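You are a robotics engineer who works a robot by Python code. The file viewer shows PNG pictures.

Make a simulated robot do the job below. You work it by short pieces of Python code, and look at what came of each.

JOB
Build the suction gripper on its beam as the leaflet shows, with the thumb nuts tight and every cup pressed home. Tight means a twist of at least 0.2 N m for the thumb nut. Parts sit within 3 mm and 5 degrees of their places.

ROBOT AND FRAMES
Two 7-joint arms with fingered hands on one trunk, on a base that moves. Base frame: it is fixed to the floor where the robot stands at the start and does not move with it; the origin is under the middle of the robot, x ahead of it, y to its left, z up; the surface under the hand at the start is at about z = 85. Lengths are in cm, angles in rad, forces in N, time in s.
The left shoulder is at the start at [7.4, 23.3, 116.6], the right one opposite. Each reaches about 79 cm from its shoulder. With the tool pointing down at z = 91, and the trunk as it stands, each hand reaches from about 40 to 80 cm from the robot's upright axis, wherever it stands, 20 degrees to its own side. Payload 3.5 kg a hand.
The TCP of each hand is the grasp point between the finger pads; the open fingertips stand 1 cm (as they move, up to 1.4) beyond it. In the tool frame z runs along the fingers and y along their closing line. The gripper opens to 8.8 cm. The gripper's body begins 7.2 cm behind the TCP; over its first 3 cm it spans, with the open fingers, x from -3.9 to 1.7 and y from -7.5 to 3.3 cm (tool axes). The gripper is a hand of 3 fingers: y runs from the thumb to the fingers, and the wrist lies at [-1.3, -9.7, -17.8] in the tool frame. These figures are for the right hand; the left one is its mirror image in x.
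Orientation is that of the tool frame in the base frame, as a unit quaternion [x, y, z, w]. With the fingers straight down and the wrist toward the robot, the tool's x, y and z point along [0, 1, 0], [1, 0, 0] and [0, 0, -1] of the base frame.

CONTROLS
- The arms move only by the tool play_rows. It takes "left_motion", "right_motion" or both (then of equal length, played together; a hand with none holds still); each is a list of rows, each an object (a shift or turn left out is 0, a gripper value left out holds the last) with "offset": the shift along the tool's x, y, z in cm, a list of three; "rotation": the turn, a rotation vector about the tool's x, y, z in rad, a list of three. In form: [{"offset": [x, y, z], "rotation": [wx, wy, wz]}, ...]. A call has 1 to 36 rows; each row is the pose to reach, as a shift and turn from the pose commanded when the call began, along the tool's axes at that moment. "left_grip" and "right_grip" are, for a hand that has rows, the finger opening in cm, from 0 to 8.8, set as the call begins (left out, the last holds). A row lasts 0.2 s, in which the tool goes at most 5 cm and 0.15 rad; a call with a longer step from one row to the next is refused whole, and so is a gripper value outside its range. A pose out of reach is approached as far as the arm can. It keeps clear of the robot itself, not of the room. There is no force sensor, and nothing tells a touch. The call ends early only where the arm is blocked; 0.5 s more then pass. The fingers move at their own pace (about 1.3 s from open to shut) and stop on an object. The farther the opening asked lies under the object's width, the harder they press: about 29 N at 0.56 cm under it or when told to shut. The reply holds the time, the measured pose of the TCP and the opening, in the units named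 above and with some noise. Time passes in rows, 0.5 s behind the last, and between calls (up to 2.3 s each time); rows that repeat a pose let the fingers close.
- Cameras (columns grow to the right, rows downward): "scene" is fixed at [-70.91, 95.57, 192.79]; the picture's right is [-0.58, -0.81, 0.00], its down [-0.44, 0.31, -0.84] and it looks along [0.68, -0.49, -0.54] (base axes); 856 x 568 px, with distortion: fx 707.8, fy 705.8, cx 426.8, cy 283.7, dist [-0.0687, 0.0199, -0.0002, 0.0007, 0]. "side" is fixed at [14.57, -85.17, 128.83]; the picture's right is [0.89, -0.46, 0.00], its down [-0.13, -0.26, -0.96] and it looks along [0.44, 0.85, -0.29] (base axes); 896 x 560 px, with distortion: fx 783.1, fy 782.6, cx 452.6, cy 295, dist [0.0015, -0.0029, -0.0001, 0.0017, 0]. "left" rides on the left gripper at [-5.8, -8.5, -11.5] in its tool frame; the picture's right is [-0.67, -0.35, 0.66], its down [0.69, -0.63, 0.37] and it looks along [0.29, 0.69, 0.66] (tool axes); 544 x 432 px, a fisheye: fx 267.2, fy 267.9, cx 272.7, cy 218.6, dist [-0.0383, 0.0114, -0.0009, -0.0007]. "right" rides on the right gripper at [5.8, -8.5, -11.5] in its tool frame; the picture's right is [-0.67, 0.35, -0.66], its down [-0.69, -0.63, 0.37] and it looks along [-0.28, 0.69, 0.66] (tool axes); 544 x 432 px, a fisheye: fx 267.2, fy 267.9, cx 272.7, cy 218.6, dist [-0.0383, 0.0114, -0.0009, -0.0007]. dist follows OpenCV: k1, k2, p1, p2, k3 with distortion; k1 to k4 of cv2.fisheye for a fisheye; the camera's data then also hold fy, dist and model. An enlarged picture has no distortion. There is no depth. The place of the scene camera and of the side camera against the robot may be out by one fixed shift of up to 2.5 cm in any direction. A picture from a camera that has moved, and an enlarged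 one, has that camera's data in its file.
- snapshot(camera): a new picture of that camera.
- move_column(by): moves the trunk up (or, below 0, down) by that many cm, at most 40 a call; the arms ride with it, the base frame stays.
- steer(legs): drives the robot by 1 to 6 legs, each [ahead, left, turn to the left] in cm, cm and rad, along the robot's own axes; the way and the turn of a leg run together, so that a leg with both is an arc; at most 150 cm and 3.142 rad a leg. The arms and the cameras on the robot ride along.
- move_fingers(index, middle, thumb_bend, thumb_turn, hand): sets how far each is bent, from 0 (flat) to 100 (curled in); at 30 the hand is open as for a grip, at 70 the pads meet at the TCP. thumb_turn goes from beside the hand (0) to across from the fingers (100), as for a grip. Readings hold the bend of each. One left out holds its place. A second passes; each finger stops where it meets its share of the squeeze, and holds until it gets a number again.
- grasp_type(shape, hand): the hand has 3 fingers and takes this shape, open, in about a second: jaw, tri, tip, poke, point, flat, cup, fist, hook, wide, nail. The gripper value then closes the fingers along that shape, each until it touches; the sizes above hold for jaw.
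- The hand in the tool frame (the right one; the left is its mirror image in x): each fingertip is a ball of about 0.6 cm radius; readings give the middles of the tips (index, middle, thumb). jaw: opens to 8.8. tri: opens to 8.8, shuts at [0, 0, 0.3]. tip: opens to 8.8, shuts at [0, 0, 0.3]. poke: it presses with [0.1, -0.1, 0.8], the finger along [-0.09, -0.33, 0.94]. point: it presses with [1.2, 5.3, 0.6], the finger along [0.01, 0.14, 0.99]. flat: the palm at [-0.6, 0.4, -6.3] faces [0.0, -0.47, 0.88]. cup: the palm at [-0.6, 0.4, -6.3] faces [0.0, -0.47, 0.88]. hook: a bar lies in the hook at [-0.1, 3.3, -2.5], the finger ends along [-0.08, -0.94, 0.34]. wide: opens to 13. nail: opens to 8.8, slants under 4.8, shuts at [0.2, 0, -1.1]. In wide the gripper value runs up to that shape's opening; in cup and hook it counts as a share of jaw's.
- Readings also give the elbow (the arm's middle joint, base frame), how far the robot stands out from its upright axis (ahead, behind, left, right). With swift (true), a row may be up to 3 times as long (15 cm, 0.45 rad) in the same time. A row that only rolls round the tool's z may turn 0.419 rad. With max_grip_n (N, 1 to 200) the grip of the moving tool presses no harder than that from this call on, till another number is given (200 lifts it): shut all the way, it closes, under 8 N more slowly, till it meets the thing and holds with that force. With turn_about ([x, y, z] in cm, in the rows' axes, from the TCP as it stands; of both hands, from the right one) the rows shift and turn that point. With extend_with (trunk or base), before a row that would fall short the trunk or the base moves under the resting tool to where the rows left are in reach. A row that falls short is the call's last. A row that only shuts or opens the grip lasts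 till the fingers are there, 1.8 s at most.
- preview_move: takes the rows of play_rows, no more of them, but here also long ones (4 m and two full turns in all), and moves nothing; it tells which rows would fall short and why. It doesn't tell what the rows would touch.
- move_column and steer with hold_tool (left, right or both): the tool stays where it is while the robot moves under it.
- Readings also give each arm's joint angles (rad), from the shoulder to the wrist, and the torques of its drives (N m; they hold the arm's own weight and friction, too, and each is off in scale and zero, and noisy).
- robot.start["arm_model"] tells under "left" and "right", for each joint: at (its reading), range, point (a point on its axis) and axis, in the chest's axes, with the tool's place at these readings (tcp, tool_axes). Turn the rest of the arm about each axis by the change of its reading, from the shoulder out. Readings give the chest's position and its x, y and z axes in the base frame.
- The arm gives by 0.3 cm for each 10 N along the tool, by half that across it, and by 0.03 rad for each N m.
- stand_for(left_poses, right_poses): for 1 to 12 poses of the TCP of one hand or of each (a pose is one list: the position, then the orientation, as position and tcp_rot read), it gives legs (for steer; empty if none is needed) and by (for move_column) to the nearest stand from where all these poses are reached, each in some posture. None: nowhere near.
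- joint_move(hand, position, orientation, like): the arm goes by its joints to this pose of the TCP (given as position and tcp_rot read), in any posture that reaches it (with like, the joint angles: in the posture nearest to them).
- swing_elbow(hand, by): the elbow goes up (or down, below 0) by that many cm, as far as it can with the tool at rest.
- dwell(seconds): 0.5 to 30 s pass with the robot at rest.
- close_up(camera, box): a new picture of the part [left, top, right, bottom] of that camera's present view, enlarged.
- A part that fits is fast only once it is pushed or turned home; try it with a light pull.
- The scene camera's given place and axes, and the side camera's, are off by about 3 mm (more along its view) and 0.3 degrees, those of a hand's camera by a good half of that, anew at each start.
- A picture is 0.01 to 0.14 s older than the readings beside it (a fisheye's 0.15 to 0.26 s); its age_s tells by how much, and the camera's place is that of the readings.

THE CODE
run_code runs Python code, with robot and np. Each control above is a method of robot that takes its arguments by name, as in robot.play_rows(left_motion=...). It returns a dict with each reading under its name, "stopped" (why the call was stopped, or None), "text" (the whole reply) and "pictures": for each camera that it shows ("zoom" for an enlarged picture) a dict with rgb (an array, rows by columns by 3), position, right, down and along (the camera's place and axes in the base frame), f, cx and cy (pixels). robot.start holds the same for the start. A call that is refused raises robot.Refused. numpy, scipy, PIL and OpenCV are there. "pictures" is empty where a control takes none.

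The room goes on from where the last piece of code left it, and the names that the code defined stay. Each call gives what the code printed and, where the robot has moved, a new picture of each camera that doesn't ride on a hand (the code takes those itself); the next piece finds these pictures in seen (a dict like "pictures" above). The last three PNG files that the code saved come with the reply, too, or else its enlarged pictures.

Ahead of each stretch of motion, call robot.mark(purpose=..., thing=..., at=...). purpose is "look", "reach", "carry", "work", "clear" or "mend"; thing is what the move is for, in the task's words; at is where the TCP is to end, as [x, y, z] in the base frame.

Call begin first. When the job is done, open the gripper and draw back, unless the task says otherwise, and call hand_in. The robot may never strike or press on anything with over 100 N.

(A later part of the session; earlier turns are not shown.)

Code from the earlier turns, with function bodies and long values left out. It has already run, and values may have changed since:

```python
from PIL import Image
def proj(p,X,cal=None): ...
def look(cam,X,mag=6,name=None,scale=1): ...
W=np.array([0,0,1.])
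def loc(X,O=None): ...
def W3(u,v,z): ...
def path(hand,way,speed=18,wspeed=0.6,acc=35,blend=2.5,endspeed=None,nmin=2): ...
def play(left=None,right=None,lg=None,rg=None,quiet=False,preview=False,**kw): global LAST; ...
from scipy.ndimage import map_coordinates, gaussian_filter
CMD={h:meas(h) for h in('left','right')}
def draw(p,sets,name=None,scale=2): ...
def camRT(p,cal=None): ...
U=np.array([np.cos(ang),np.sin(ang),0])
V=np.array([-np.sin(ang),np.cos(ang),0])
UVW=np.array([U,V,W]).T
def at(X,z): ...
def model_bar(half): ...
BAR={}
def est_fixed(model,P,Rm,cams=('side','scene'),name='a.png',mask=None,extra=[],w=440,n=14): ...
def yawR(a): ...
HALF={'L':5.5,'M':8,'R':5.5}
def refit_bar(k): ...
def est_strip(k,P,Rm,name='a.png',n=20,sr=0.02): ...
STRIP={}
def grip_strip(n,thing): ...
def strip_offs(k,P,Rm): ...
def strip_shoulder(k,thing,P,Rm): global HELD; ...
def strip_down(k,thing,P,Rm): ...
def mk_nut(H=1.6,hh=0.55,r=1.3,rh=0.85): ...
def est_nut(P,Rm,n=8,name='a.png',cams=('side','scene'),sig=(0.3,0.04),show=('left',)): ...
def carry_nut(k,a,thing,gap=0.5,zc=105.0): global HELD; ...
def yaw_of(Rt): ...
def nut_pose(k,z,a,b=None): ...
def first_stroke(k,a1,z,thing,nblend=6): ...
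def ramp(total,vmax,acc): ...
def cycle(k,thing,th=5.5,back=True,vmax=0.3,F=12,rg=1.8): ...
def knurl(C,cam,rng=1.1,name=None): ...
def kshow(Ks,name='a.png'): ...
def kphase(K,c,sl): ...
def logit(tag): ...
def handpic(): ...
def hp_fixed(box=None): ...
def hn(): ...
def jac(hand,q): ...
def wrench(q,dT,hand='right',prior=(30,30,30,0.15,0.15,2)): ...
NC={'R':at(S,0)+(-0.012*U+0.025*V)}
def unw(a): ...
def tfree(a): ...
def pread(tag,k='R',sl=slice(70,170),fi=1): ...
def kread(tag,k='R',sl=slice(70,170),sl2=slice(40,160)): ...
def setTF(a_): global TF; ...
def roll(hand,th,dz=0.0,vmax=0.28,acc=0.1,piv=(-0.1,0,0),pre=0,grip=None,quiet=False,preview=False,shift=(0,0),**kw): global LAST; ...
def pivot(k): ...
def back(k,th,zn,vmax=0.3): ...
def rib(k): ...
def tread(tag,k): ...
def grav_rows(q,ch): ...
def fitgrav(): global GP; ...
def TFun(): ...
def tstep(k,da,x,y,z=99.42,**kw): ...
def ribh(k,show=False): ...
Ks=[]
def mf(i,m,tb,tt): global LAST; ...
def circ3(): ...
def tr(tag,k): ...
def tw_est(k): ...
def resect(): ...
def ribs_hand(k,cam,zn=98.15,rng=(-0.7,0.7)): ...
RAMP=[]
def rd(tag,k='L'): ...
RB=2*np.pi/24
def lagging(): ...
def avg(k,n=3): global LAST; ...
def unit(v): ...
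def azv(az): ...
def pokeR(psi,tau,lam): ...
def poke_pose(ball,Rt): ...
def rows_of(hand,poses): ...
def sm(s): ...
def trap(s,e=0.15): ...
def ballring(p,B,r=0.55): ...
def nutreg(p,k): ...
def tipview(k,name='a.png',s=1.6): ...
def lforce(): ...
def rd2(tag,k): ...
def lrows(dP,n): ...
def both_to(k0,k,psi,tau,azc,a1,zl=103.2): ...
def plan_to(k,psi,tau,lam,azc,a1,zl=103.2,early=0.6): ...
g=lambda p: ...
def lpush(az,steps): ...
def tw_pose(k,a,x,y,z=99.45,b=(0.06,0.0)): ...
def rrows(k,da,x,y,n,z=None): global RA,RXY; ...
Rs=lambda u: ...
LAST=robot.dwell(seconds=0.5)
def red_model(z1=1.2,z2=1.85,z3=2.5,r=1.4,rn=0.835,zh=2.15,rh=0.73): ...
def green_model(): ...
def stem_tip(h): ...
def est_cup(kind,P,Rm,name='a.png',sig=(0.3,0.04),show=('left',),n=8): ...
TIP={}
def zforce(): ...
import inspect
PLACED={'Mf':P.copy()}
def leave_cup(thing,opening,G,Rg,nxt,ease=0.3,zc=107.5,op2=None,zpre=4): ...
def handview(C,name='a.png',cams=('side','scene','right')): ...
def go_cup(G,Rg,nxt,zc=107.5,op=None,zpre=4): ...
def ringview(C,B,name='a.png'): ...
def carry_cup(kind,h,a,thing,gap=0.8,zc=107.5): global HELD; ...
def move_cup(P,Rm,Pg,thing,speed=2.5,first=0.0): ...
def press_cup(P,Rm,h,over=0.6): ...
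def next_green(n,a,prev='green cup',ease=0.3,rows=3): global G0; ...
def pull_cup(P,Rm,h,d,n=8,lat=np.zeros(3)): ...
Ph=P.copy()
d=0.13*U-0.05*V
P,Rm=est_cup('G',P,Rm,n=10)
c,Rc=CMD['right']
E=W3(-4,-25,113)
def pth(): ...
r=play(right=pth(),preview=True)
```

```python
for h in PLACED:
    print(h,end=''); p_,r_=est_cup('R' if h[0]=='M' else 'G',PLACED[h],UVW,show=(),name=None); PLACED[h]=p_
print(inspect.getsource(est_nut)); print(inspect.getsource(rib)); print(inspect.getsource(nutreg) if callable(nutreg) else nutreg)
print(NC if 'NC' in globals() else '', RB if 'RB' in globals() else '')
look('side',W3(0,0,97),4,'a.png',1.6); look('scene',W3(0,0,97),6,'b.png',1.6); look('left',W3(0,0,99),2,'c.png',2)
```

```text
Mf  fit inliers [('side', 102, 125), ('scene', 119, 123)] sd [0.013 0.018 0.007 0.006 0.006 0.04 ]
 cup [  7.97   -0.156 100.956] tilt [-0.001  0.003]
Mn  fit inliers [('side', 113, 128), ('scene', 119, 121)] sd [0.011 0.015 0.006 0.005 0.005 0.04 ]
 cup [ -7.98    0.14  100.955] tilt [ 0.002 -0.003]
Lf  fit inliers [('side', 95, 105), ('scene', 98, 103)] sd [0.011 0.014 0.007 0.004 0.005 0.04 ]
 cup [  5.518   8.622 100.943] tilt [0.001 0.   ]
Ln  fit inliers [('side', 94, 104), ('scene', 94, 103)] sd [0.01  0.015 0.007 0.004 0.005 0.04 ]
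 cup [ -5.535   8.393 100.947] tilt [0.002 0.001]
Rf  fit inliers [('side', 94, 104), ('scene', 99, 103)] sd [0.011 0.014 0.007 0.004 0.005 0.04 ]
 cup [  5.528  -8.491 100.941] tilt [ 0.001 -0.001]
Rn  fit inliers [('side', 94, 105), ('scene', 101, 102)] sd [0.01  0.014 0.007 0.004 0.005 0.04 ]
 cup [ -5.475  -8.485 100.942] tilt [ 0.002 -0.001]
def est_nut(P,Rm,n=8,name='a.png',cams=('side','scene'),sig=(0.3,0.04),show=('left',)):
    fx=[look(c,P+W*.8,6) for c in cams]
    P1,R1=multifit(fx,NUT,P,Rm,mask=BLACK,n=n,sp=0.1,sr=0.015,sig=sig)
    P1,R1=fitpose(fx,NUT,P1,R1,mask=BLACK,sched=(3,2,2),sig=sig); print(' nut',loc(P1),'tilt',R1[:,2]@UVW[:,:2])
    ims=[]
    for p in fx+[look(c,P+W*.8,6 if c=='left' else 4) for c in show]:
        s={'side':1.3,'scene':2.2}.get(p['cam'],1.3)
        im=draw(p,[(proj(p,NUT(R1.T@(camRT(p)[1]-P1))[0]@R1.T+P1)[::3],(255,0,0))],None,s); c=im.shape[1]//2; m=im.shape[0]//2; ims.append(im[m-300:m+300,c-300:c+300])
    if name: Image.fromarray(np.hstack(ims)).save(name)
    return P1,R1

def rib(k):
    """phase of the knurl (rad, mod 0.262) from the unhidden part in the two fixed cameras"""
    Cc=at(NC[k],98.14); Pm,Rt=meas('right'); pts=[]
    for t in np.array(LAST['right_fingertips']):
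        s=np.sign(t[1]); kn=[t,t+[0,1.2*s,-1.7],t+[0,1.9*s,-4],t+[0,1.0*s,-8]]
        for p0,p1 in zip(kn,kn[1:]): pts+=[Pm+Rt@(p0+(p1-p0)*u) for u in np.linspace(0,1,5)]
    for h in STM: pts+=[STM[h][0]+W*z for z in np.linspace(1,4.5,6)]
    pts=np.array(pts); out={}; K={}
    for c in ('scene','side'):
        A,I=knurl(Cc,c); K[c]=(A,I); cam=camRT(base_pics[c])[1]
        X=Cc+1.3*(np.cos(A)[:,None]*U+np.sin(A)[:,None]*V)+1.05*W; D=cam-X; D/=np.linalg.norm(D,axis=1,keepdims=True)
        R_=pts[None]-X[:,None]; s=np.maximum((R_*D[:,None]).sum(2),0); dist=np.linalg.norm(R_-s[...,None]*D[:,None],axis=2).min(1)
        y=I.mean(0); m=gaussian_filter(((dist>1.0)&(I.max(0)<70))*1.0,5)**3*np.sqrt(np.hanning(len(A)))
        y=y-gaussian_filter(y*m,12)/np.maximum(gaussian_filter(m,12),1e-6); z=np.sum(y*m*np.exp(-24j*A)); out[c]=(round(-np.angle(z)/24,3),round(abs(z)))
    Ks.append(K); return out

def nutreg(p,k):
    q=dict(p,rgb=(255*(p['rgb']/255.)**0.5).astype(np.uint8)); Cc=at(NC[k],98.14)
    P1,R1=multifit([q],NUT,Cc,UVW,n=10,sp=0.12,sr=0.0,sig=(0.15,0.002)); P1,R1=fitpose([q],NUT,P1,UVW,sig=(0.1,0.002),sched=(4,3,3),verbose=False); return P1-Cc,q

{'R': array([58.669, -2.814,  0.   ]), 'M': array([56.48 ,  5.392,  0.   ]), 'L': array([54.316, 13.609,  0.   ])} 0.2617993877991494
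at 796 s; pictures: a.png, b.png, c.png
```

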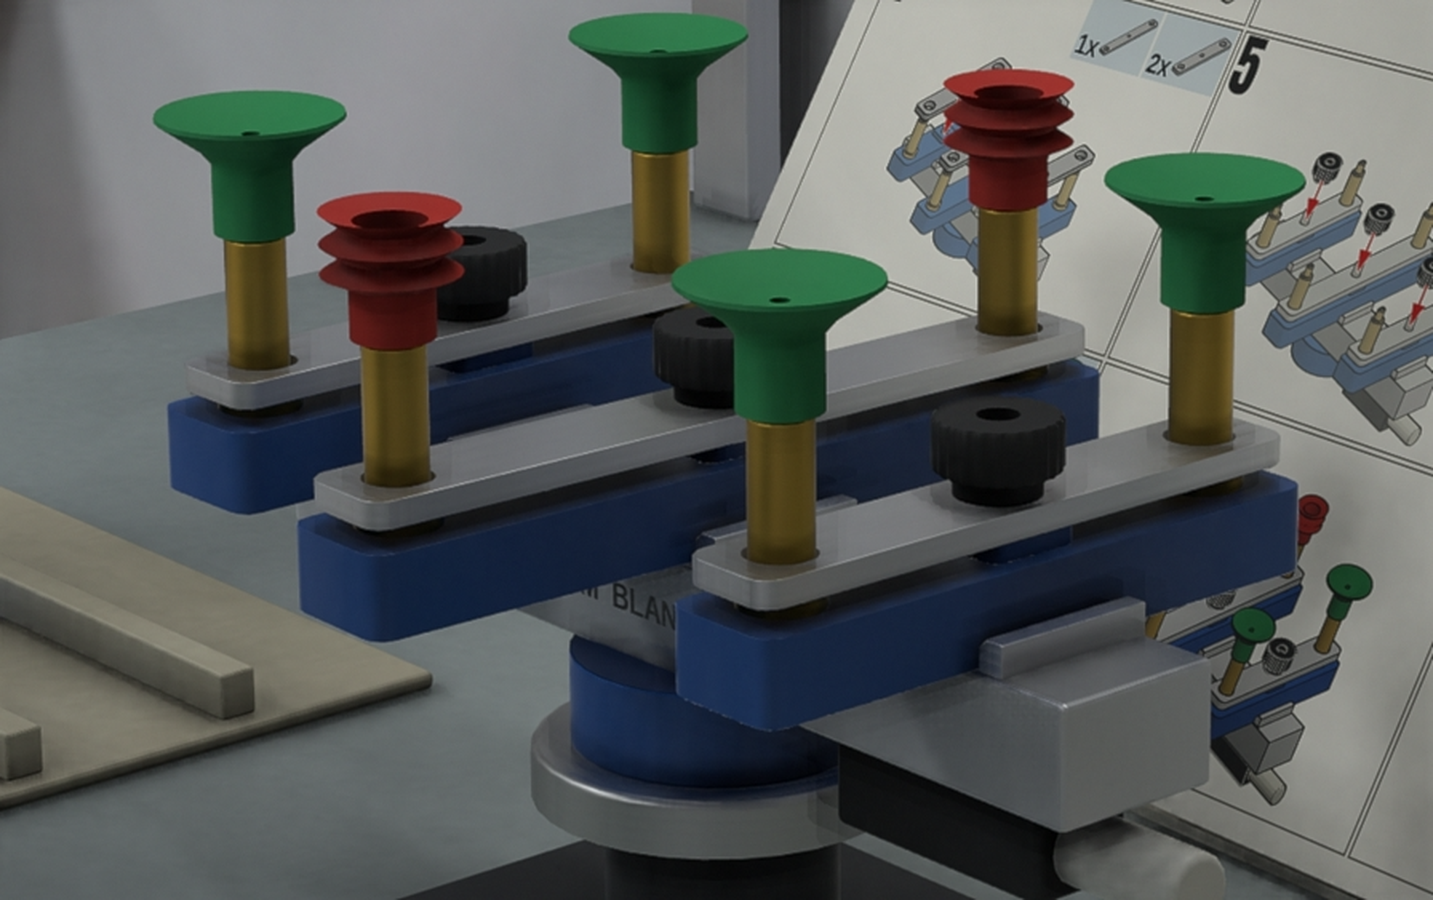

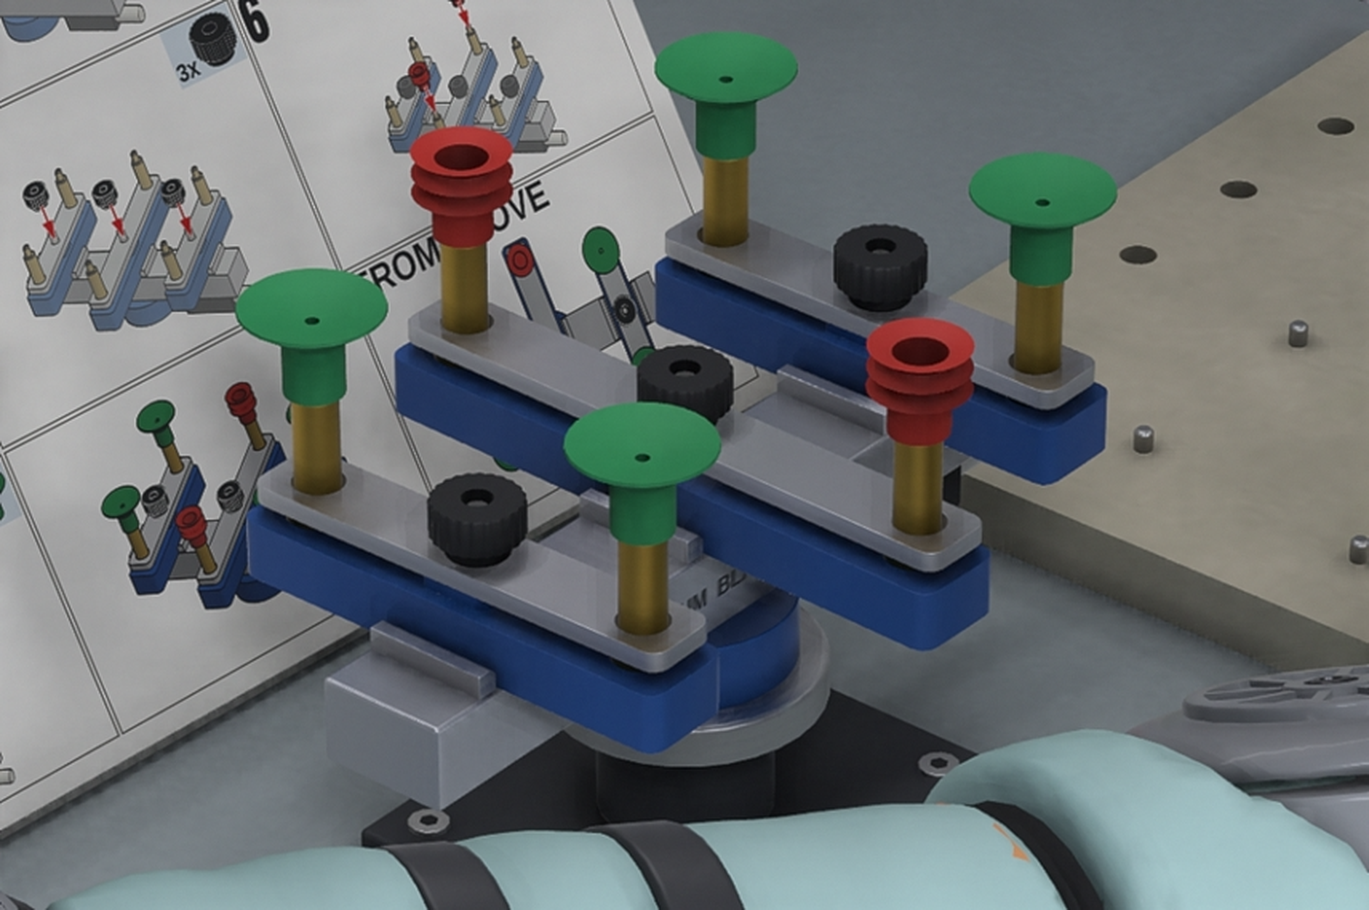

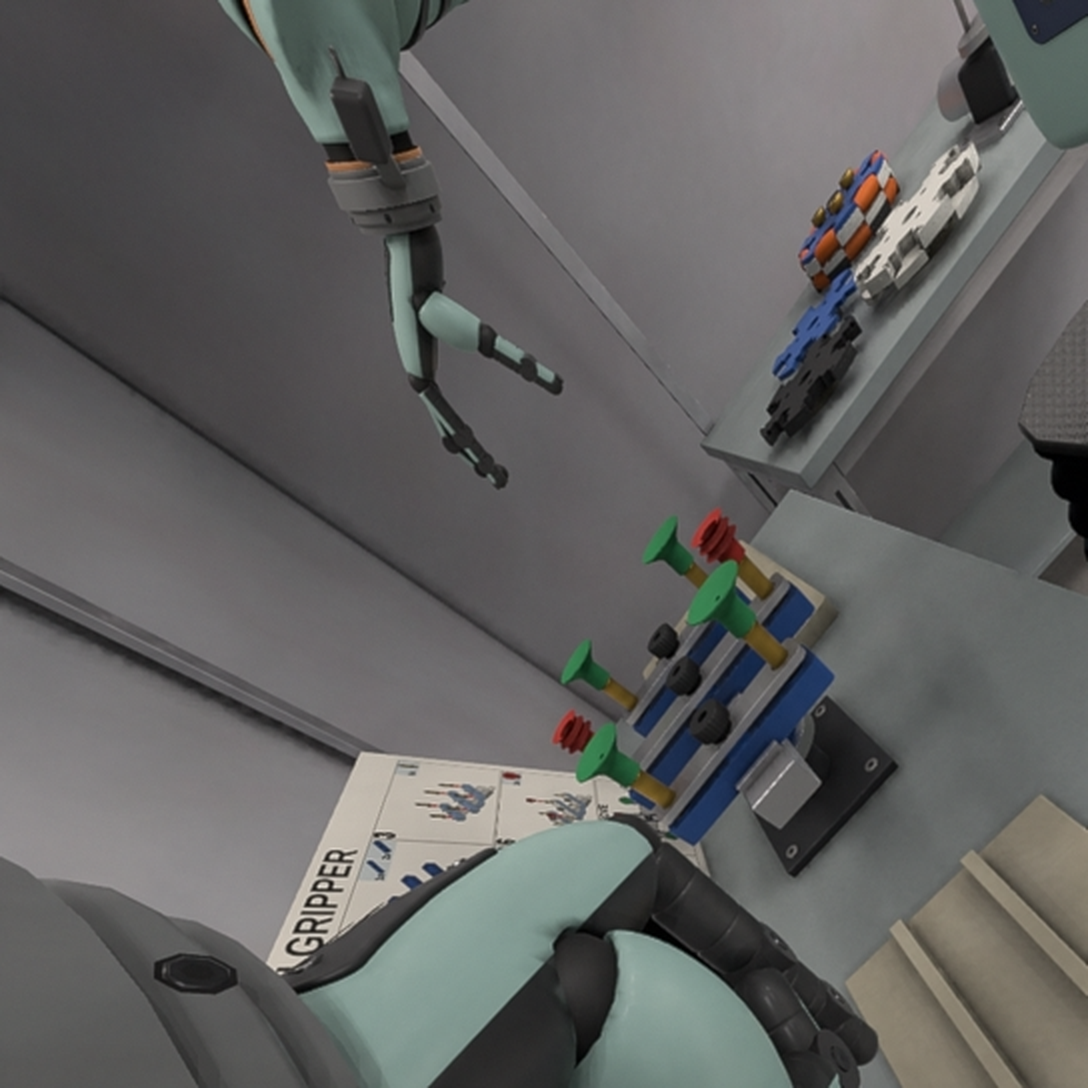

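```python
n0=len(Ks); print(n0)
def ph(K):
    out={}
    for c,(A,I) in K.items():
        y=I.mean(0); m=gaussian_filter((I.max(0)<70)*1.0,5)**3*np.sqrt(np.hanning(len(A)))
        y=y-gaussian_filter(y*m,12)/np.maximum(gaussian_filter(m,12),1e-6); z=np.sum(y*m*np.exp(-24j*A)); out[c]=(round(float(A.mean()),3),round(float(-np.angle(z)/24),3),round(abs(z)))
    return out
for i in range(max(0,n0-60),n0):
    try: print(i,ph(Ks[i]))
    except Exception as e: print(i,e)
for k in 'LMR':
    o=rib(k); print(k,o,ph(Ks[-1]))
    p_,r_=est_nut(at(NC[k],98.14),UVW,name=None,show=())
```

```text
107
47 {'scene': (2.296, -0.059, 22), 'side': (-2.207, 0.125, 164)}
48 {'scene': (2.296, -0.068, 69), 'side': (-2.207, 0.117, 125)}
49 {'scene': (2.296, -0.064, 69), 'side': (-2.207, 0.129, 149)}
50 {'scene': (2.296, 0.025, 70), 'side': (-2.207, -0.102, 52)}
51 {'scene': (2.296, -0.121, 82), 'side': (-2.207, 0.089, 24)}
52 {'scene': (2.296, -0.114, 68), 'side': (-2.207, 0.096, 60)}
53 {'scene': (2.296, -0.108, 84), 'side': (-2.207, -0.098, 84)}
54 {'scene': (2.296, -0.112, 79), 'side': (-2.207, 0.114, 72)}
55 {'scene': (2.296, 0.125, 74), 'side': (-2.207, 0.016, 69)}
56 {'scene': (2.296, 0.018, 52), 'side': (-2.207, 0.081, 108)}
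57 {'scene': (2.296, 0.087, 29), 'side': (-2.207, -0.025, 22)}
58 {'scene': (2.296, -0.05, 29), 'side': (-2.207, -0.089, 27)}
59 {'scene': (2.296, -0.035, 37), 'side': (-2.207, -0.091, 39)}
60 {'scene': (2.296, -0.033, 42), 'side': (-2.207, -0.098, 54)}
61 {'scene': (2.296, -0.005, 34), 'side': (-2.207, -0.091, 57)}
62 {'scene': (2.296, -0.0, 0), 'side': (-2.207, -0.054, 80)}
63 {'scene': (2.296, -0.0, 0), 'side': (-2.207, -0.061, 29)}
64 {'scene': (2.296, -0.0, 0), 'side': (-2.207, 0.038, 126)}
65 {'scene': (2.296, -0.0, 0), 'side': (-2.207, -0.124, 42)}
66 {'scene': (2.296, -0.0, 0), 'side': (-2.207, -0.114, 88)}
67 {'scene': (2.296, -0.0, 0), 'side': (-2.207, 0.026, 42)}
68 {'scene': (2.296, -0.0, 0), 'side': (-2.207, 0.012, 48)}
69 {'scene': (2.296, -0.0, 0), 'side': (-2.207, 0.012, 54)}
70 {'scene': (2.296, -0.0, 0), 'side': (-2.207, 0.011, 59)}
71 {'scene': (2.296, -0.0, 0), 'side': (-2.207, 0.119, 10)}
72 {'scene': (2.296, -0.0, 0), 'side': (-2.207, -0.028, 21)}
73 {'scene': (2.296, -0.0, 0), 'side': (-2.207, -0.023, 13)}
74 {'scene': (2.296, -0.0, 0), 'side': (-2.207, -0.037, 33)}
75 {'scene': (2.296, -0.0, 0), 'side': (-2.207, -0.114, 17)}
76 {'scene': (2.296, -0.0, 0), 'side': (-2.207, 0.075, 28)}
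77 {'scene': (2.296, -0.0, 0), 'side': (-2.207, 0.061, 28)}
78 {'scene': (2.296, -0.0, 0), 'side': (-2.207, 0.072, 62)}
79 {'scene': (2.26, -0.011, 4), 'side': (-2.259, 0.049, 2)}
80 {'scene': (2.26, -0.054, 7), 'side': (-2.259, -0.042, 6)}
81 {'scene': (2.26, 0.115, 9), 'side': (-2.259, -0.07, 2)}
82 {'scene': (2.26, -0.027, 5), 'side': (-2.259, 0.09, 8)}
83 {'scene': (2.26, 0.103, 2), 'side': (-2.259, 0.095, 34)}
84 {'scene': (2.26, -0.096, 7), 'side': (-2.259, 0.103, 21)}
85 {'scene': (2.26, 0.1, 1), 'side': (-2.259, 0.104, 20)}
86 {'scene': (2.26, 0.001, 2), 'side': (-2.259, 0.101, 22)}
87 {'scene': (2.26, -0.048, 5), 'side': (-2.259, 0.122, 15)}
88 {'scene': (2.26, 0.073, 3), 'side': (-2.259, 0.121, 12)}
89 {'scene': (2.26, 0.001, 2), 'side': (-2.259, 0.116, 17)}
90 {'scene': (2.26, -0.125, 1), 'side': (-2.259, 0.122, 19)}
91 {'scene': (2.26, -0.052, 0), 'side': (-2.259, 0.12, 21)}
92 {'scene': (2.26, 0.059, 1), 'side': (-2.259, 0.086, 21)}
93 {'scene': (2.26, 0.052, 1), 'side': (-2.259, 0.072, 38)}
94 {'scene': (2.26, -0.038, 3), 'side': (-2.259, 0.012, 77)}
95 {'scene': (2.26, -0.057, 3), 'side': (-2.259, 0.013, 83)}
96 {'scene': (2.26, -0.118, 5), 'side': (-2.259, 0.014, 23)}
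97 {'scene': (2.227, -0.0, 0), 'side': (-2.317, -0.001, 46)}
98 {'scene': (2.227, -0.0, 0), 'side': (-2.317, -0.001, 45)}
99 {'scene': (2.227, -0.0, 0), 'side': (-2.317, -0.008, 36)}
100 {'scene': (2.227, -0.0, 0), 'side': (-2.317, -0.006, 35)}
101 {'scene': (2.227, -0.0, 0), 'side': (-2.317, -0.004, 42)}
102 {'scene': (2.227, -0.0, 0), 'side': (-2.317, 0.005, 43)}
103 {'scene': (2.227, -0.0, 0), 'side': (-2.317, 0.009, 52)}
104 {'scene': (2.227, -0.0, 0), 'side': (-2.317, -0.007, 64)}
105 {'scene': (2.227, -0.0, 0), 'side': (-2.317, -0.014, 79)}
106 {'scene': (2.227, -0.0, 0), 'side': (-2.317, -0.007, 44)}
L {'scene': (np.float64(-0.076), 51), 'side': (np.float64(0.052), 43)} {'scene': (2.296, -0.076, 51), 'side': (-2.207, 0.058, 50)}
  fit inliers [('side', 74, 116), ('scene', 95, 109)] sd [0.018 0.02  0.008 0.01  0.011 0.04 ]
 nut [-0.012  8.502 98.136] tilt [0.012 0.   ]
M {'scene': (np.float64(0.09), 8), 'side': (np.float64(0.032), 42)} {'scene': (2.26, 0.09, 8), 'side': (-2.259, -0.051, 118)}
  fit inliers [('side', 46, 115), ('scene', 67, 109)] sd [0.019 0.022 0.011 0.011 0.013 0.04 ]
 nut [-0.027  0.01  98.127] tilt [0.023 0.002]
R {'scene': (np.float64(0.087), 62), 'side': (np.float64(0.01), 25)} {'scene': (2.227, 0.087, 62), 'side': (-2.317, 0.01, 25)}
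  fit inliers [('side', 67, 115), ('scene', 96, 109)] sd [0.016 0.019 0.008 0.01  0.011 0.04 ]
 nut [-0.018 -8.463 98.145] tilt [ 0.017 -0.01 ]
at 796 s; pictures: 4170_zoom.png, 4171_zoom.png, 4172_zoom.png
```

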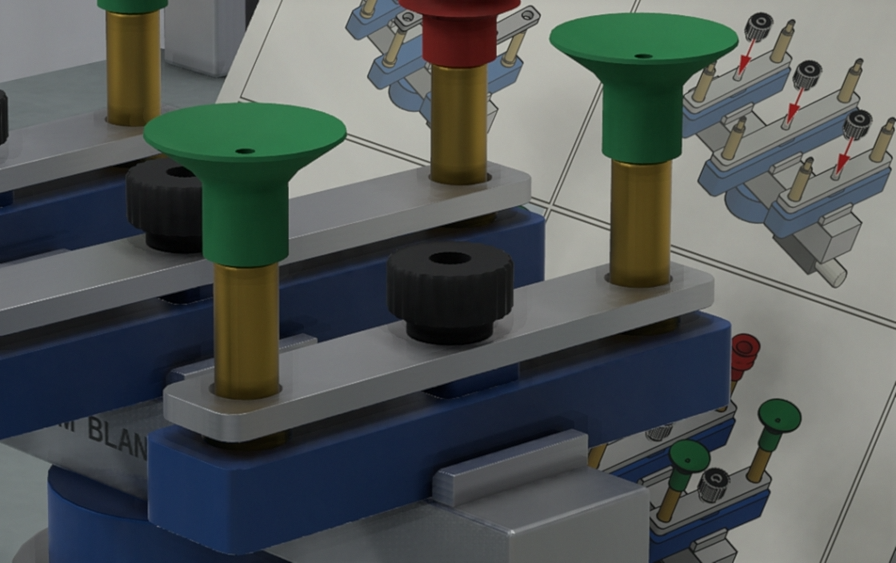

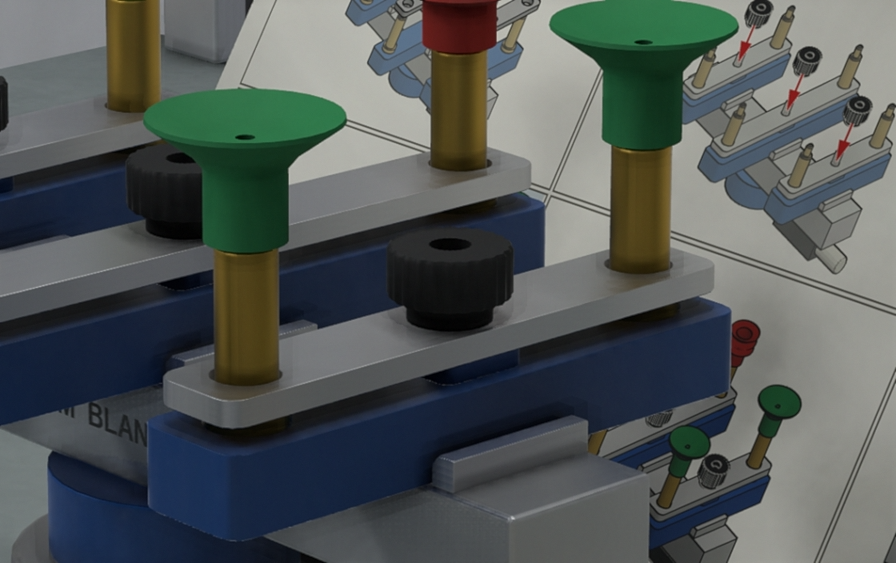

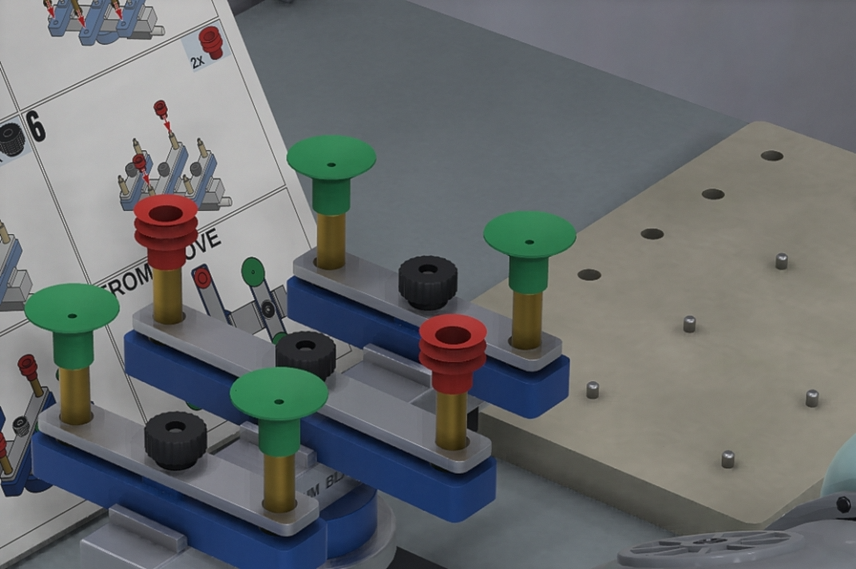

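```python
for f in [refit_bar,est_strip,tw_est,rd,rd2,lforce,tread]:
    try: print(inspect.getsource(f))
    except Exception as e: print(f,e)
for k,v in BAR.items(): print('BAR',k,loc(v[0]),(UVW.T@v[1]).round(4)[:,0] if len(v)>1 else '')
for k,v in STRIP.items(): print('STRIP',k,loc(v[0]),(UVW.T@v[1]).round(4)[:,0])
print(RAMP if not callable(RAMP) else '')
```

```text
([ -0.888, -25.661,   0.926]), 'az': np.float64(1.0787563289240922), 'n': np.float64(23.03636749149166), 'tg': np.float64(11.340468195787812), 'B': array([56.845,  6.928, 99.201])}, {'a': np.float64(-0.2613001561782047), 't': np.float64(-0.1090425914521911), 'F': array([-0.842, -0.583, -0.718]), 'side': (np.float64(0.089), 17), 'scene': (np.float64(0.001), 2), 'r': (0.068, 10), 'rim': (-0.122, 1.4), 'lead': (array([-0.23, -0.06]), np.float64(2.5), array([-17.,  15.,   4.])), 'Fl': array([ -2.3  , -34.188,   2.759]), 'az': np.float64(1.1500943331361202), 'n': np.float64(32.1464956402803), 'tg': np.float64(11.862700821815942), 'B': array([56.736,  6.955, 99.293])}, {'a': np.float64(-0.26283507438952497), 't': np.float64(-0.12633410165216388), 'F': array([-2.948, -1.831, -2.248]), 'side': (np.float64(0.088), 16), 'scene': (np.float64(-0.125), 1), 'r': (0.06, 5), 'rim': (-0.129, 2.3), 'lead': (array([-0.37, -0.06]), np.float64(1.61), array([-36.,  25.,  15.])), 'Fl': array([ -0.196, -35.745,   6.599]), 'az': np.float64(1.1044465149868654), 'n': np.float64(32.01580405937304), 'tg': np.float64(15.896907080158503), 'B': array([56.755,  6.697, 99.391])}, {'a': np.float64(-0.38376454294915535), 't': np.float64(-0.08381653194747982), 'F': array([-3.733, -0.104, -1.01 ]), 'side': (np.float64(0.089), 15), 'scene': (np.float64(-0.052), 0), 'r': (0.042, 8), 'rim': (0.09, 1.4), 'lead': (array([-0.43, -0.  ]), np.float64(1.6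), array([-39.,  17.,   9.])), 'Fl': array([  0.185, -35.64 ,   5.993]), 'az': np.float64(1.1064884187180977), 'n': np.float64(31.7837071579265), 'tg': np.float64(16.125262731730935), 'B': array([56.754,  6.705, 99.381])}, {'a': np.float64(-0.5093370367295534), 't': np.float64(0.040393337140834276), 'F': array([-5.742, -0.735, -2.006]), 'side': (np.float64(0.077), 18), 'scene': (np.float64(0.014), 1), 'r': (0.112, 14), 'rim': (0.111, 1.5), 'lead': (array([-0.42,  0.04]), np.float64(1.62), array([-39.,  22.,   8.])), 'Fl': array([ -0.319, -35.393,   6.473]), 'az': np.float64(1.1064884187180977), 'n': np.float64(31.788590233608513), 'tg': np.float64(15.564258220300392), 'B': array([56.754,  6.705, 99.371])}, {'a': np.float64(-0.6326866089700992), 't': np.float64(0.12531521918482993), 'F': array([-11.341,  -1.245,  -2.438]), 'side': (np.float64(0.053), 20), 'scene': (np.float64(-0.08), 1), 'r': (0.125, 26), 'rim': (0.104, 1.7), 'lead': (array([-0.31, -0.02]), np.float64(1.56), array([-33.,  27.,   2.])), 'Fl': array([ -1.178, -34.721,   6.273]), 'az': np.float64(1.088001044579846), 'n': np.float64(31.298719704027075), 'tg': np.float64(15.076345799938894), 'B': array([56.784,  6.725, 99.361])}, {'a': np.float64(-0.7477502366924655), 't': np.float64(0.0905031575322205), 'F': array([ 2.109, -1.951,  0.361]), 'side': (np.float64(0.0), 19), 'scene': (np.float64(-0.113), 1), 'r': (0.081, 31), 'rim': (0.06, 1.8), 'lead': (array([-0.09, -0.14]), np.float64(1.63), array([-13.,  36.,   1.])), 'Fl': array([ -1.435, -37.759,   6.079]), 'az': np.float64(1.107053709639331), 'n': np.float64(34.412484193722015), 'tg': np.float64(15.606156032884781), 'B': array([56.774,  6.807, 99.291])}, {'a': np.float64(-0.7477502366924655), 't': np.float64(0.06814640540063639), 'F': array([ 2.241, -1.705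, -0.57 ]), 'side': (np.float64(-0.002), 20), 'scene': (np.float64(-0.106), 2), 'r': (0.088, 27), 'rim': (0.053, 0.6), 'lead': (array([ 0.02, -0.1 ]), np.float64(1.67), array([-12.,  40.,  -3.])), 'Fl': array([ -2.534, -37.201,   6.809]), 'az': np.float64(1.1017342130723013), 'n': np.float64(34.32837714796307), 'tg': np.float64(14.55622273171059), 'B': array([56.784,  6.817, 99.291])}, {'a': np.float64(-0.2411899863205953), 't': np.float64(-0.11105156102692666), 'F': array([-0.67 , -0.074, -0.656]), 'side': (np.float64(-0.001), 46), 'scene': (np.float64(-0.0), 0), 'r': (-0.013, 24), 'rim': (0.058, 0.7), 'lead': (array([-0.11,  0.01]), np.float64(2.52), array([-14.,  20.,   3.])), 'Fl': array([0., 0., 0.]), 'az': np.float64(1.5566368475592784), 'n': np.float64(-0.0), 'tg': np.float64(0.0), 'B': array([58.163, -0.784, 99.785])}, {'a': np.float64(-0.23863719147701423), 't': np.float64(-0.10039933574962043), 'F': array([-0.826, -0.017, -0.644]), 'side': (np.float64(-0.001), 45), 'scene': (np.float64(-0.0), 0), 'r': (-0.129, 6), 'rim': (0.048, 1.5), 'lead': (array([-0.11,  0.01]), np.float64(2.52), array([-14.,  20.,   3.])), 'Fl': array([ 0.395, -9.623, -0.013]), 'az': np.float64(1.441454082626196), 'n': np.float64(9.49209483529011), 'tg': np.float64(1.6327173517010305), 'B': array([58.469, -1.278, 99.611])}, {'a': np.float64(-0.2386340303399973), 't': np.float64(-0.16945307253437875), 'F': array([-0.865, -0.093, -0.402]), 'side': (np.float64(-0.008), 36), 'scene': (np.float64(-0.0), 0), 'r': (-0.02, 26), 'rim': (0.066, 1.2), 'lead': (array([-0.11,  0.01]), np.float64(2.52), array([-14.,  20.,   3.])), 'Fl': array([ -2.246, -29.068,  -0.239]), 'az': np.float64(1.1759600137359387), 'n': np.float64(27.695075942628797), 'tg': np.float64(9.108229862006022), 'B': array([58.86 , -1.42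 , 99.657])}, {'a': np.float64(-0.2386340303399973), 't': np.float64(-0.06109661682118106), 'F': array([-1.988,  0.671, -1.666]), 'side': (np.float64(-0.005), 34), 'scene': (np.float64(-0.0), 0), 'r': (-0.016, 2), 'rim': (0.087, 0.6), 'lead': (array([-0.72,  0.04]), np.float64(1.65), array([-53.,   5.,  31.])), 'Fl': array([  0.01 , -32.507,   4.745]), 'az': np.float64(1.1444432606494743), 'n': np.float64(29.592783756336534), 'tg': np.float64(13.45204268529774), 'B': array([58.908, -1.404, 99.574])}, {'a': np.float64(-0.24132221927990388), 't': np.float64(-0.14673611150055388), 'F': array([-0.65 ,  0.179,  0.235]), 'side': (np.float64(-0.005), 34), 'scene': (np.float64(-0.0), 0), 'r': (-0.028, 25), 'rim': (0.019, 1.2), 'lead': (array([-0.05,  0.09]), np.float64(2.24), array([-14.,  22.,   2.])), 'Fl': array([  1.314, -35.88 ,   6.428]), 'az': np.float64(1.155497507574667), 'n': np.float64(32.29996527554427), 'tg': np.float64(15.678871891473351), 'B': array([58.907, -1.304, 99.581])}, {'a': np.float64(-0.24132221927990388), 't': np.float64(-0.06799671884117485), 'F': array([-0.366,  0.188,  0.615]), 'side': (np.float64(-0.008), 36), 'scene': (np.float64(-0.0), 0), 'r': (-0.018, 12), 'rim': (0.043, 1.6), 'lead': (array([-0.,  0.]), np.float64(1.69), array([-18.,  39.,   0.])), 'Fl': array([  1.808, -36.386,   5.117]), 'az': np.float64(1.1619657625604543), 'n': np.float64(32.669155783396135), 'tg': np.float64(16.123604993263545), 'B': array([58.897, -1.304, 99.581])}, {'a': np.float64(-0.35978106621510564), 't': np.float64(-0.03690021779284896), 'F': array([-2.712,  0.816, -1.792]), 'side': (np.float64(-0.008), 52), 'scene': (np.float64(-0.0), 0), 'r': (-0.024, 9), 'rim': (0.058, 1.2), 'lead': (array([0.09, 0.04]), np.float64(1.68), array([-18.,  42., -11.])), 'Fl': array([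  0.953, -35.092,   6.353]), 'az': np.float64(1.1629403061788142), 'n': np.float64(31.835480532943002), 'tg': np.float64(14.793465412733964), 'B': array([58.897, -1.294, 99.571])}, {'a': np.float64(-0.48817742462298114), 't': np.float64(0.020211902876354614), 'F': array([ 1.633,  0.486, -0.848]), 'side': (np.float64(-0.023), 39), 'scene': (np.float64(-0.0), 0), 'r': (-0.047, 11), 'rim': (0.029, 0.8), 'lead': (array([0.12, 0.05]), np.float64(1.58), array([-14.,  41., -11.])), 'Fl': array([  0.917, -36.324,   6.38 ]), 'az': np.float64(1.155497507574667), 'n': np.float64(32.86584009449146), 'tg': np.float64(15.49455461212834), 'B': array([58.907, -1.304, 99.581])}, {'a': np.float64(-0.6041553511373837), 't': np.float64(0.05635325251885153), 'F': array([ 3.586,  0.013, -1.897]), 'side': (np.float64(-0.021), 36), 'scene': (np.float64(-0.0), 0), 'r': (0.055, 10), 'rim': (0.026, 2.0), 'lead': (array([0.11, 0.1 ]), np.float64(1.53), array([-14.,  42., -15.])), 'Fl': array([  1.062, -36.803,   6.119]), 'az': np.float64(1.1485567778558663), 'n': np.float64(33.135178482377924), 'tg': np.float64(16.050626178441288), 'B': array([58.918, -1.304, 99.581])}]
at 796 s; pictures: none, as the robot has not moved
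```

```python
for i,x in enumerate(RAMP):
    if 'Fl' in x: print(i,'B',loc(x['B']).round(1),'a %.2f t %.3f n %.0f tg %.1f'%(x['a'],x['t'],x['n'],x['tg']),'side',np.round(x['side'],3),'r',x.get('r'))
    else: print(i,'a %.2f t %.3f'%(x['a'],x['t']),'side',np.round(x['side'],3),'scene',np.round(x['scene'],3),'r',x.get('r'))
for k,v in BAR.items(): print('BAR',k,loc(v[0]),(UVW.T@v[1]).round(4)[:,0])
for k,v in STRIP.items(): print('STRIP',k,loc(v[0]),(UVW.T@v[1]).round(4)[:,0])
```

```text
0 a 0.75 t -0.017 side [ 0.041 16.   ] scene [-0.008 68.   ] r (-0.088, 48)
1 a 0.75 t -0.017 side [ 0.039 17.   ] scene [-0.007 66.   ] r (-0.089, 47)
2 a 0.75 t 0.023 side [ 0.043 17.   ] scene [-0.009 31.   ] r (0.076, 25)
3 a -0.30 t 0.060 side [-0.129 67.   ] scene [-0.011 10.   ] r (0.13, 14)
4 a -0.55 t 0.020 side [ 0.129 95.   ] scene [ 0.108 14.   ] r (0.117, 15)
5 a -0.82 t 0.000 side [ 0.124 91.   ] scene [-0.047 14.   ] r (0.106, 15)
6 a -1.08 t 0.000 side [ 0.117 50.   ] scene [-0.08 16.  ] r (0.108, 21)
7 a -1.34 t 0.032 side [-0.115  5.   ] scene [-0.043 19.   ] r (0.12, 20)
8 a -1.60 t 0.032 side [-0.  0.] scene [ 0.012 24.   ] r (-0.067, 31)
9 a -1.86 t 0.104 side [-0.  0.] scene [-0.124 36.   ] r (0.055, 41)
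10 a 0.64 t 0.062 side [-0.069 16.   ] scene [-0.114 68.   ] r (0.066, 50)
11 a 0.63 t 0.011 side [-0.056  8.   ] scene [-0.109 67.   ] r (-0.129, 35)
12 a 0.51 t 0.017 side [-0.057  9.   ] scene [-0.115 57.   ] r (0.009, 31)
13 a 0.38 t 0.035 side [-0.081 13.   ] scene [ 0.121 56.   ] r (0.003, 49)
14 a 0.25 t 0.078 side [ 0.048 32.   ] scene [ 0.017 63.   ] r (-0.093, 19)
15 a 0.12 t 0.157 side [-0.018 26.   ] scene [ 0.067 54.   ] r (-0.045, 10)
16 a 0.02 t 0.064 side [-0.113 27.   ] scene [-0.007 54.   ] r (-0.115, 10)
17 a -0.08 t 0.214 side [-0.106 37.   ] scene [-0.012 46.   ] r (-0.107, 14)
18 a -0.18 t 0.031 side [-0.112 41.   ] scene [-0.012 44.   ] r (-0.092, 14)
19 a -0.19 t 0.001 side [-0.095 47.   ] scene [-0.008 26.   ] r (-0.079, 32)
20 B [-0.  11.6 99.6] a 0.36 t -0.013 n -0 tg 0.0 side [-0.022  7.   ] r (-0.085, 42)
21 B [-0.1 11.6 99.7] a 0.36 t -0.002 n 0 tg -0.0 side [ 0.056 32.   ] r (-0.102, 19)
22 B [-0.2 10.9 99.3] a 0.08 t 0.085 n -1 tg -0.1 side [ 0.022 34.   ] r (-0.087, 13)
23 B [-0.  10.2 99.3] a 0.08 t 0.050 n 5 tg 0.1 side [ 0.13 55.  ] r (0.105, 7)
24 B [ 0.1 10.3 99.3] a 0.08 t 0.088 n 8 tg -2.6 side [-0.116 71.   ] r (-0.047, 17)
25 B [-0.3 10.1 99.3] a 0.07 t -0.038 n 8 tg 0.4 side [ 0.034 19.   ] r (0.06, 53)
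26 B [-0.1 10.1 99.3] a 0.08 t -0.034 n 20 tg 6.3 side [ 0.013 24.   ] r (0.035, 28)
27 B [-0.1 10.1 99.5] a 0.08 t 0.009 n 27 tg 9.3 side [ 0.013 30.   ] r (0.038, 26)
28 B [-0.1 10.2 99.3] a 0.08 t -0.053 n 34 tg 11.3 side [ 0.01 35.  ] r (0.039, 28)
29 B [-0.1 10.  99.4] a 0.29 t -0.138 n 30 tg 7.7 side [-0.027  7.   ] r (0.002, 8)
30 B [-0.1 10.  99.4] a 0.18 t 0.142 n 30 tg 7.5 side [-0.022 18.   ] r (-0.032, 13)
31 B [-0.1 10.1 99.5] a 0.04 t 0.117 n 30 tg 8.7 side [-0.017 19.   ] r (-0.031, 15)
32 B [-0.1 10.1 99.5] a -0.09 t 0.202 n 29 tg 7.6 side [-0.025 36.   ] r (0.005, 20)
33 B [ 0.1  9.9 99.4] a -0.09 t 0.102 n 34 tg 16.0 side [-0.115 36.   ] r (-0.051, 19)
34 B [ 0.1  9.9 99.4] a -0.19 t 0.226 n 33 tg 15.2 side [ 0.067 50.   ] r (0.097, 26)
35 B [ 0.2  9.9 99.4] a -0.19 t 0.159 n 33 tg 15.3 side [ 0.053 44.   ] r (0.086, 25)
36 B [ 0.5  2.4 99.8] a -0.10 t 0.047 n -0 tg 0.0 side [ 0.062 14.   ] r (0.071, 24)
37 B [ 0.4  2.  99.7] a -0.10 t -0.072 n -0 tg 0.0 side [0.059 7.   ] r (0.058, 33)
38 B [ 0.6  1.5 99.2] a -0.11 t -0.522 n 19 tg 11.9 side [0.06 5.  ] r (0.076, 18)
39 B [ 0.9  1.2 99.2] a -0.25 t -0.123 n 18 tg 7.1 side [ 0.069 13.   ] r (0.068, 12)
40 B [ -0.1   1.8 100.5] a -0.16 t -0.140 n -0 tg 0.0 side [ 0.084 47.   ] r (0.065, 4)
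41 B [  0.3   1.  100.4] a -0.17 t -0.088 n 4 tg 1.1 side [ 0.086 32.   ] r (0.084, 3)
42 B [ -0.    2.4 100.7] a -0.17 t -0.044 n -0 tg 0.0 side [ 0.086 31.   ] r (0.063, 17)
43 B [ 0.4  2.  99.7] a -0.17 t -0.096 n 0 tg 0.1 side [ 0.086 33.   ] r (0.07, 12)
44 B [ 0.3  1.5 98.9] a -0.17 t -0.117 n 11 tg 1.7 side [ 0.09 23.  ] r (0.126, 16)
45 B [ 0.7  1.4 99.2] a -0.17 t -0.131 n 23 tg 11.3 side [ 0.086 20.   ] r (0.096, 19)
46 B [ 0.6  1.5 99.3] a -0.26 t -0.109 n 32 tg 11.9 side [ 0.089 17.   ] r (0.068, 10)
47 B [ 0.6  1.2 99.4] a -0.26 t -0.126 n 32 tg 15.9 side [ 0.088 16.   ] r (0.06, 5)
48 B [ 0.6  1.2 99.4] a -0.38 t -0.084 n 32 tg 16.1 side [ 0.089 15.   ] r (0.042, 8)
49 B [ 0.6  1.2 99.4] a -0.51 t 0.040 n 32 tg 15.6 side [ 0.077 18.   ] r (0.112, 14)
50 B [ 0.6  1.2 99.4] a -0.63 t 0.125 n 31 tg 15.1 side [ 0.053 20.   ] r (0.125, 26)
51 B [ 0.6  1.3 99.3] a -0.75 t 0.091 n 34 tg 15.6 side [ 0. 19.] r (0.081, 31)
52 B [ 0.6  1.3 99.3] a -0.75 t 0.068 n 34 tg 14.6 side [-0.002 20.   ] r (0.088, 27)
53 B [ 0.  -6.4 99.8] a -0.24 t -0.111 n -0 tg 0.0 side [-0.001 46.   ] r (-0.013, 24)
54 B [ 0.2 -6.9 99.6] a -0.24 t -0.100 n 9 tg 1.6 side [-0.001 45.   ] r (-0.129, 6)
55 B [ 0.5 -7.2 99.7] a -0.24 t -0.169 n 28 tg 9.1 side [-0.008 36.   ] r (-0.02, 26)
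56 B [ 0.6 -7.2 99.6] a -0.24 t -0.061 n 30 tg 13.5 side [-0.005 34.   ] r (-0.016, 2)
57 B [ 0.6 -7.1 99.6] a -0.24 t -0.147 n 32 tg 15.7 side [-0.005 34.   ] r (-0.028, 25)
58 B [ 0.6 -7.1 99.6] a -0.24 t -0.068 n 33 tg 16.1 side [-0.008 36.   ] r (-0.018, 12)
59 B [ 0.6 -7.1 99.6] a -0.36 t -0.037 n 32 tg 14.8 side [-0.008 52.   ] r (-0.024, 9)
60 B [ 0.6 -7.1 99.6] a -0.49 t 0.020 n 33 tg 15.5 side [-0.023 39.   ] r (-0.047, 11)
61 B [ 0.6 -7.1 99.6] a -0.60 t 0.056 n 33 tg 16.1 side [-0.021 36.   ] r (0.055, 10)
BAR L [-0.011  8.525 97.138] [1.    0.002 0.   ]
BAR R [ 0.052 -8.445 97.143] [ 1.    -0.002 -0.001]
BAR M [-0.004  0.007 97.146] [ 1.    -0.019  0.   ]
STRIP M [-0.026 -0.065 98.154] [ 1.    -0.016 -0.   ]
STRIP R [ 0.06  -8.452 98.155] [ 1.    -0.001 -0.   ]
at 796 s; pictures: none, as the robot has not moved
```

```python
for k in 'LMR':
    Pb,Rb=est_fixed(model_bar(HALF[k]),BAR[k][0],BAR[k][1],n=4,name=None)
    print('arm',k,loc(Pb),(UVW.T@Rb).round(4)[:,0],(UVW.T@Rb).round(4)[:,2])
    Ps,Rs_=est_strip(k,at(Pb,98.155),Rb,name=None,n=6,sr=0.01)
    print('strip',k,loc(Ps),(UVW.T@Rs_).round(4)[:,0])
```

```text
fit inliers [('side', 73, 204), ('scene', 83, 204)] sd [0.02  0.019 0.008 0.007 0.003 0.004]
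 fixed [-0.426  8.484 97.162] [ 0.011 -0.001  0.016]
arm L [-0.426  8.484 97.162] [1.    0.016 0.001] [-0.001 -0.011  1.   ]
  fit inliers [('side', 86, 210), ('scene', 120, 210)] sd [0.024 0.016 0.007 0.008 0.003 0.003]
 strip [-0.522  8.452 98.148] [-0.     0.     0.024]
   hole - stem f [-0.527  0.057 -3.727]
   hole - stem n [-0.463 -0.186 -3.683]
strip L [-0.522  8.452 98.148] [ 1.     0.024 -0.   ]
  fit inliers [('side', 84, 224), ('scene', 75, 224)] sd [0.026 0.018 0.008 0.005 0.002 0.003]
 fixed [ 0.025 -0.044 97.153] [-0.072 -0.    -0.02 ]
arm M [ 0.025 -0.044 97.153] [ 1.    -0.02   0.001] [0.001 0.072 0.997]
  fit inliers [('side', 144, 230), ('scene', 159, 230)] sd [0.011 0.012 0.005 0.005 0.001 0.001]
 strip [-0.026 -0.072 98.143] [-0.001  0.    -0.018]
   hole - stem f [ 0.008 -0.09  -3.73 ]
   hole - stem n [-0.023 -0.109 -3.711]
strip M [-0.026 -0.072 98.143] [ 1.    -0.018 -0.   ]
  fit inliers [('side', 67, 204), ('scene', 70, 204)] sd [0.024 0.022 0.011 0.008 0.003 0.004]
 fixed [ 0.062 -8.29  97.113] [0.035 0.003 0.003]
arm R [ 0.062 -8.29  97.113] [ 1.     0.003 -0.003] [ 0.003 -0.035  0.999]
  fit inliers [('side', 143, 210), ('scene', 150, 210)] sd [0.011 0.013 0.006 0.006 0.002 0.002]
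 strip [ 0.07  -8.412 98.149] [ 0.     0.001 -0.001]
   hole - stem f [-0.013  0.067 -3.711]
   hole - stem n [ 0.02   0.074 -3.685]
strip R [ 0.07  -8.412 98.149] [ 1.    -0.001 -0.001]
at 796 s; pictures: 4187_zoom.png, 4188_zoom.png, 4190_zoom.png
```

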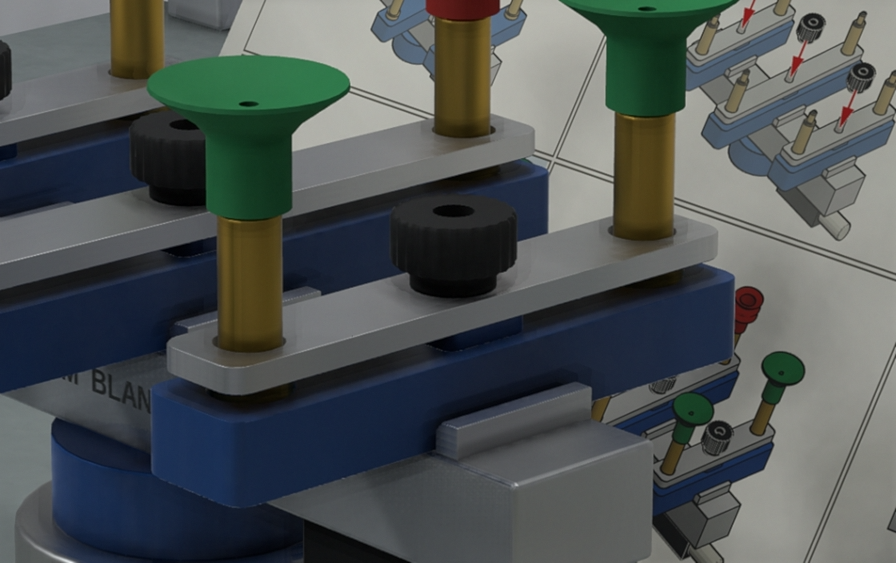

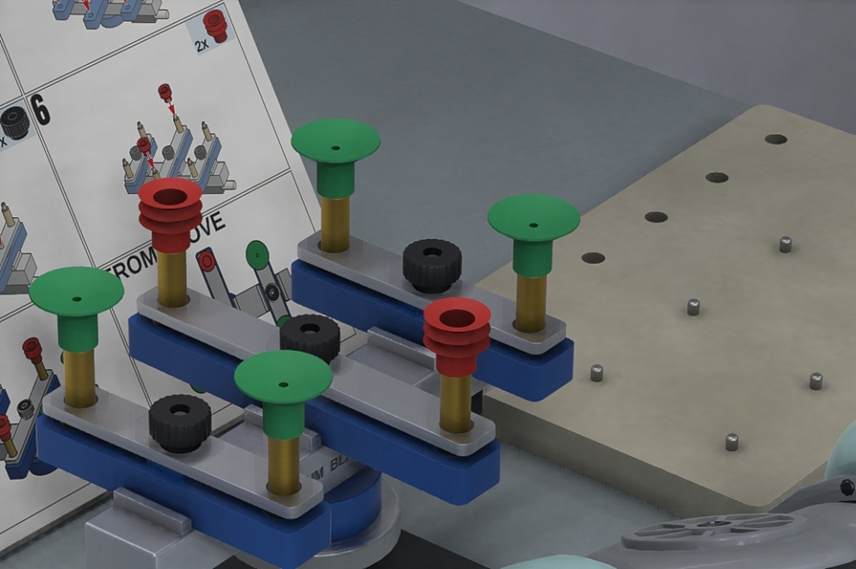

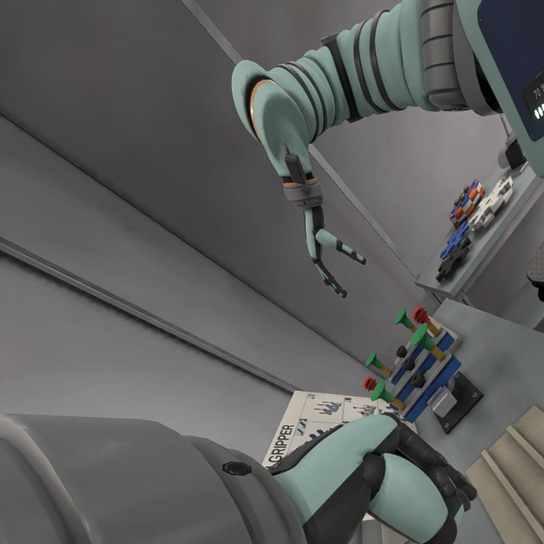

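```python
import os,glob
print(os.getcwd()); fs=sorted(glob.glob('*.png')); print(len(fs),fs[:5],fs[-12:])
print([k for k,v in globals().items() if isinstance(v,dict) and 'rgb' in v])
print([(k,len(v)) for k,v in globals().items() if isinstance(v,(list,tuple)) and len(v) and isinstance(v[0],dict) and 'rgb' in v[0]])
```

```text
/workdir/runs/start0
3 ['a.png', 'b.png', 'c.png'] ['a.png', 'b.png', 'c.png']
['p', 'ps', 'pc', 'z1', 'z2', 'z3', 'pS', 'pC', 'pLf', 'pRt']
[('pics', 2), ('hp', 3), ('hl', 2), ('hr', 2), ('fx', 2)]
at 796 s; pictures: none, as the robot has not moved
```

```python
ims=[]
for k in 'LR':
    Pb,Rb=BAR[k]; m=model_bar(HALF[k]); row=[]
    for cam,s_ in (('scene',1),('scene',-1),('side',-1)):
        C=Pb+Rb[:,0]*s_*6.2-W*0.8
        p=look(cam,C,6); s={'side':1.8,'scene':3.2}[cam]
        X=m(Rb.T@(camRT(p)[1]-Pb))[0]@Rb.T+Pb
        im=draw(p,[(proj(p,X),(255,255,0))],None,s); c=im.shape[1]//2; mm=im.shape[0]//2; row.append((255*(im[mm-220:mm+220,c-310:c+310]/255.)**0.7).astype(np.uint8))
    ims.append(np.hstack(row))
Image.fromarray(np.vstack(ims)).save('a.png')
```

```text
at 796 s; pictures: a.png
```

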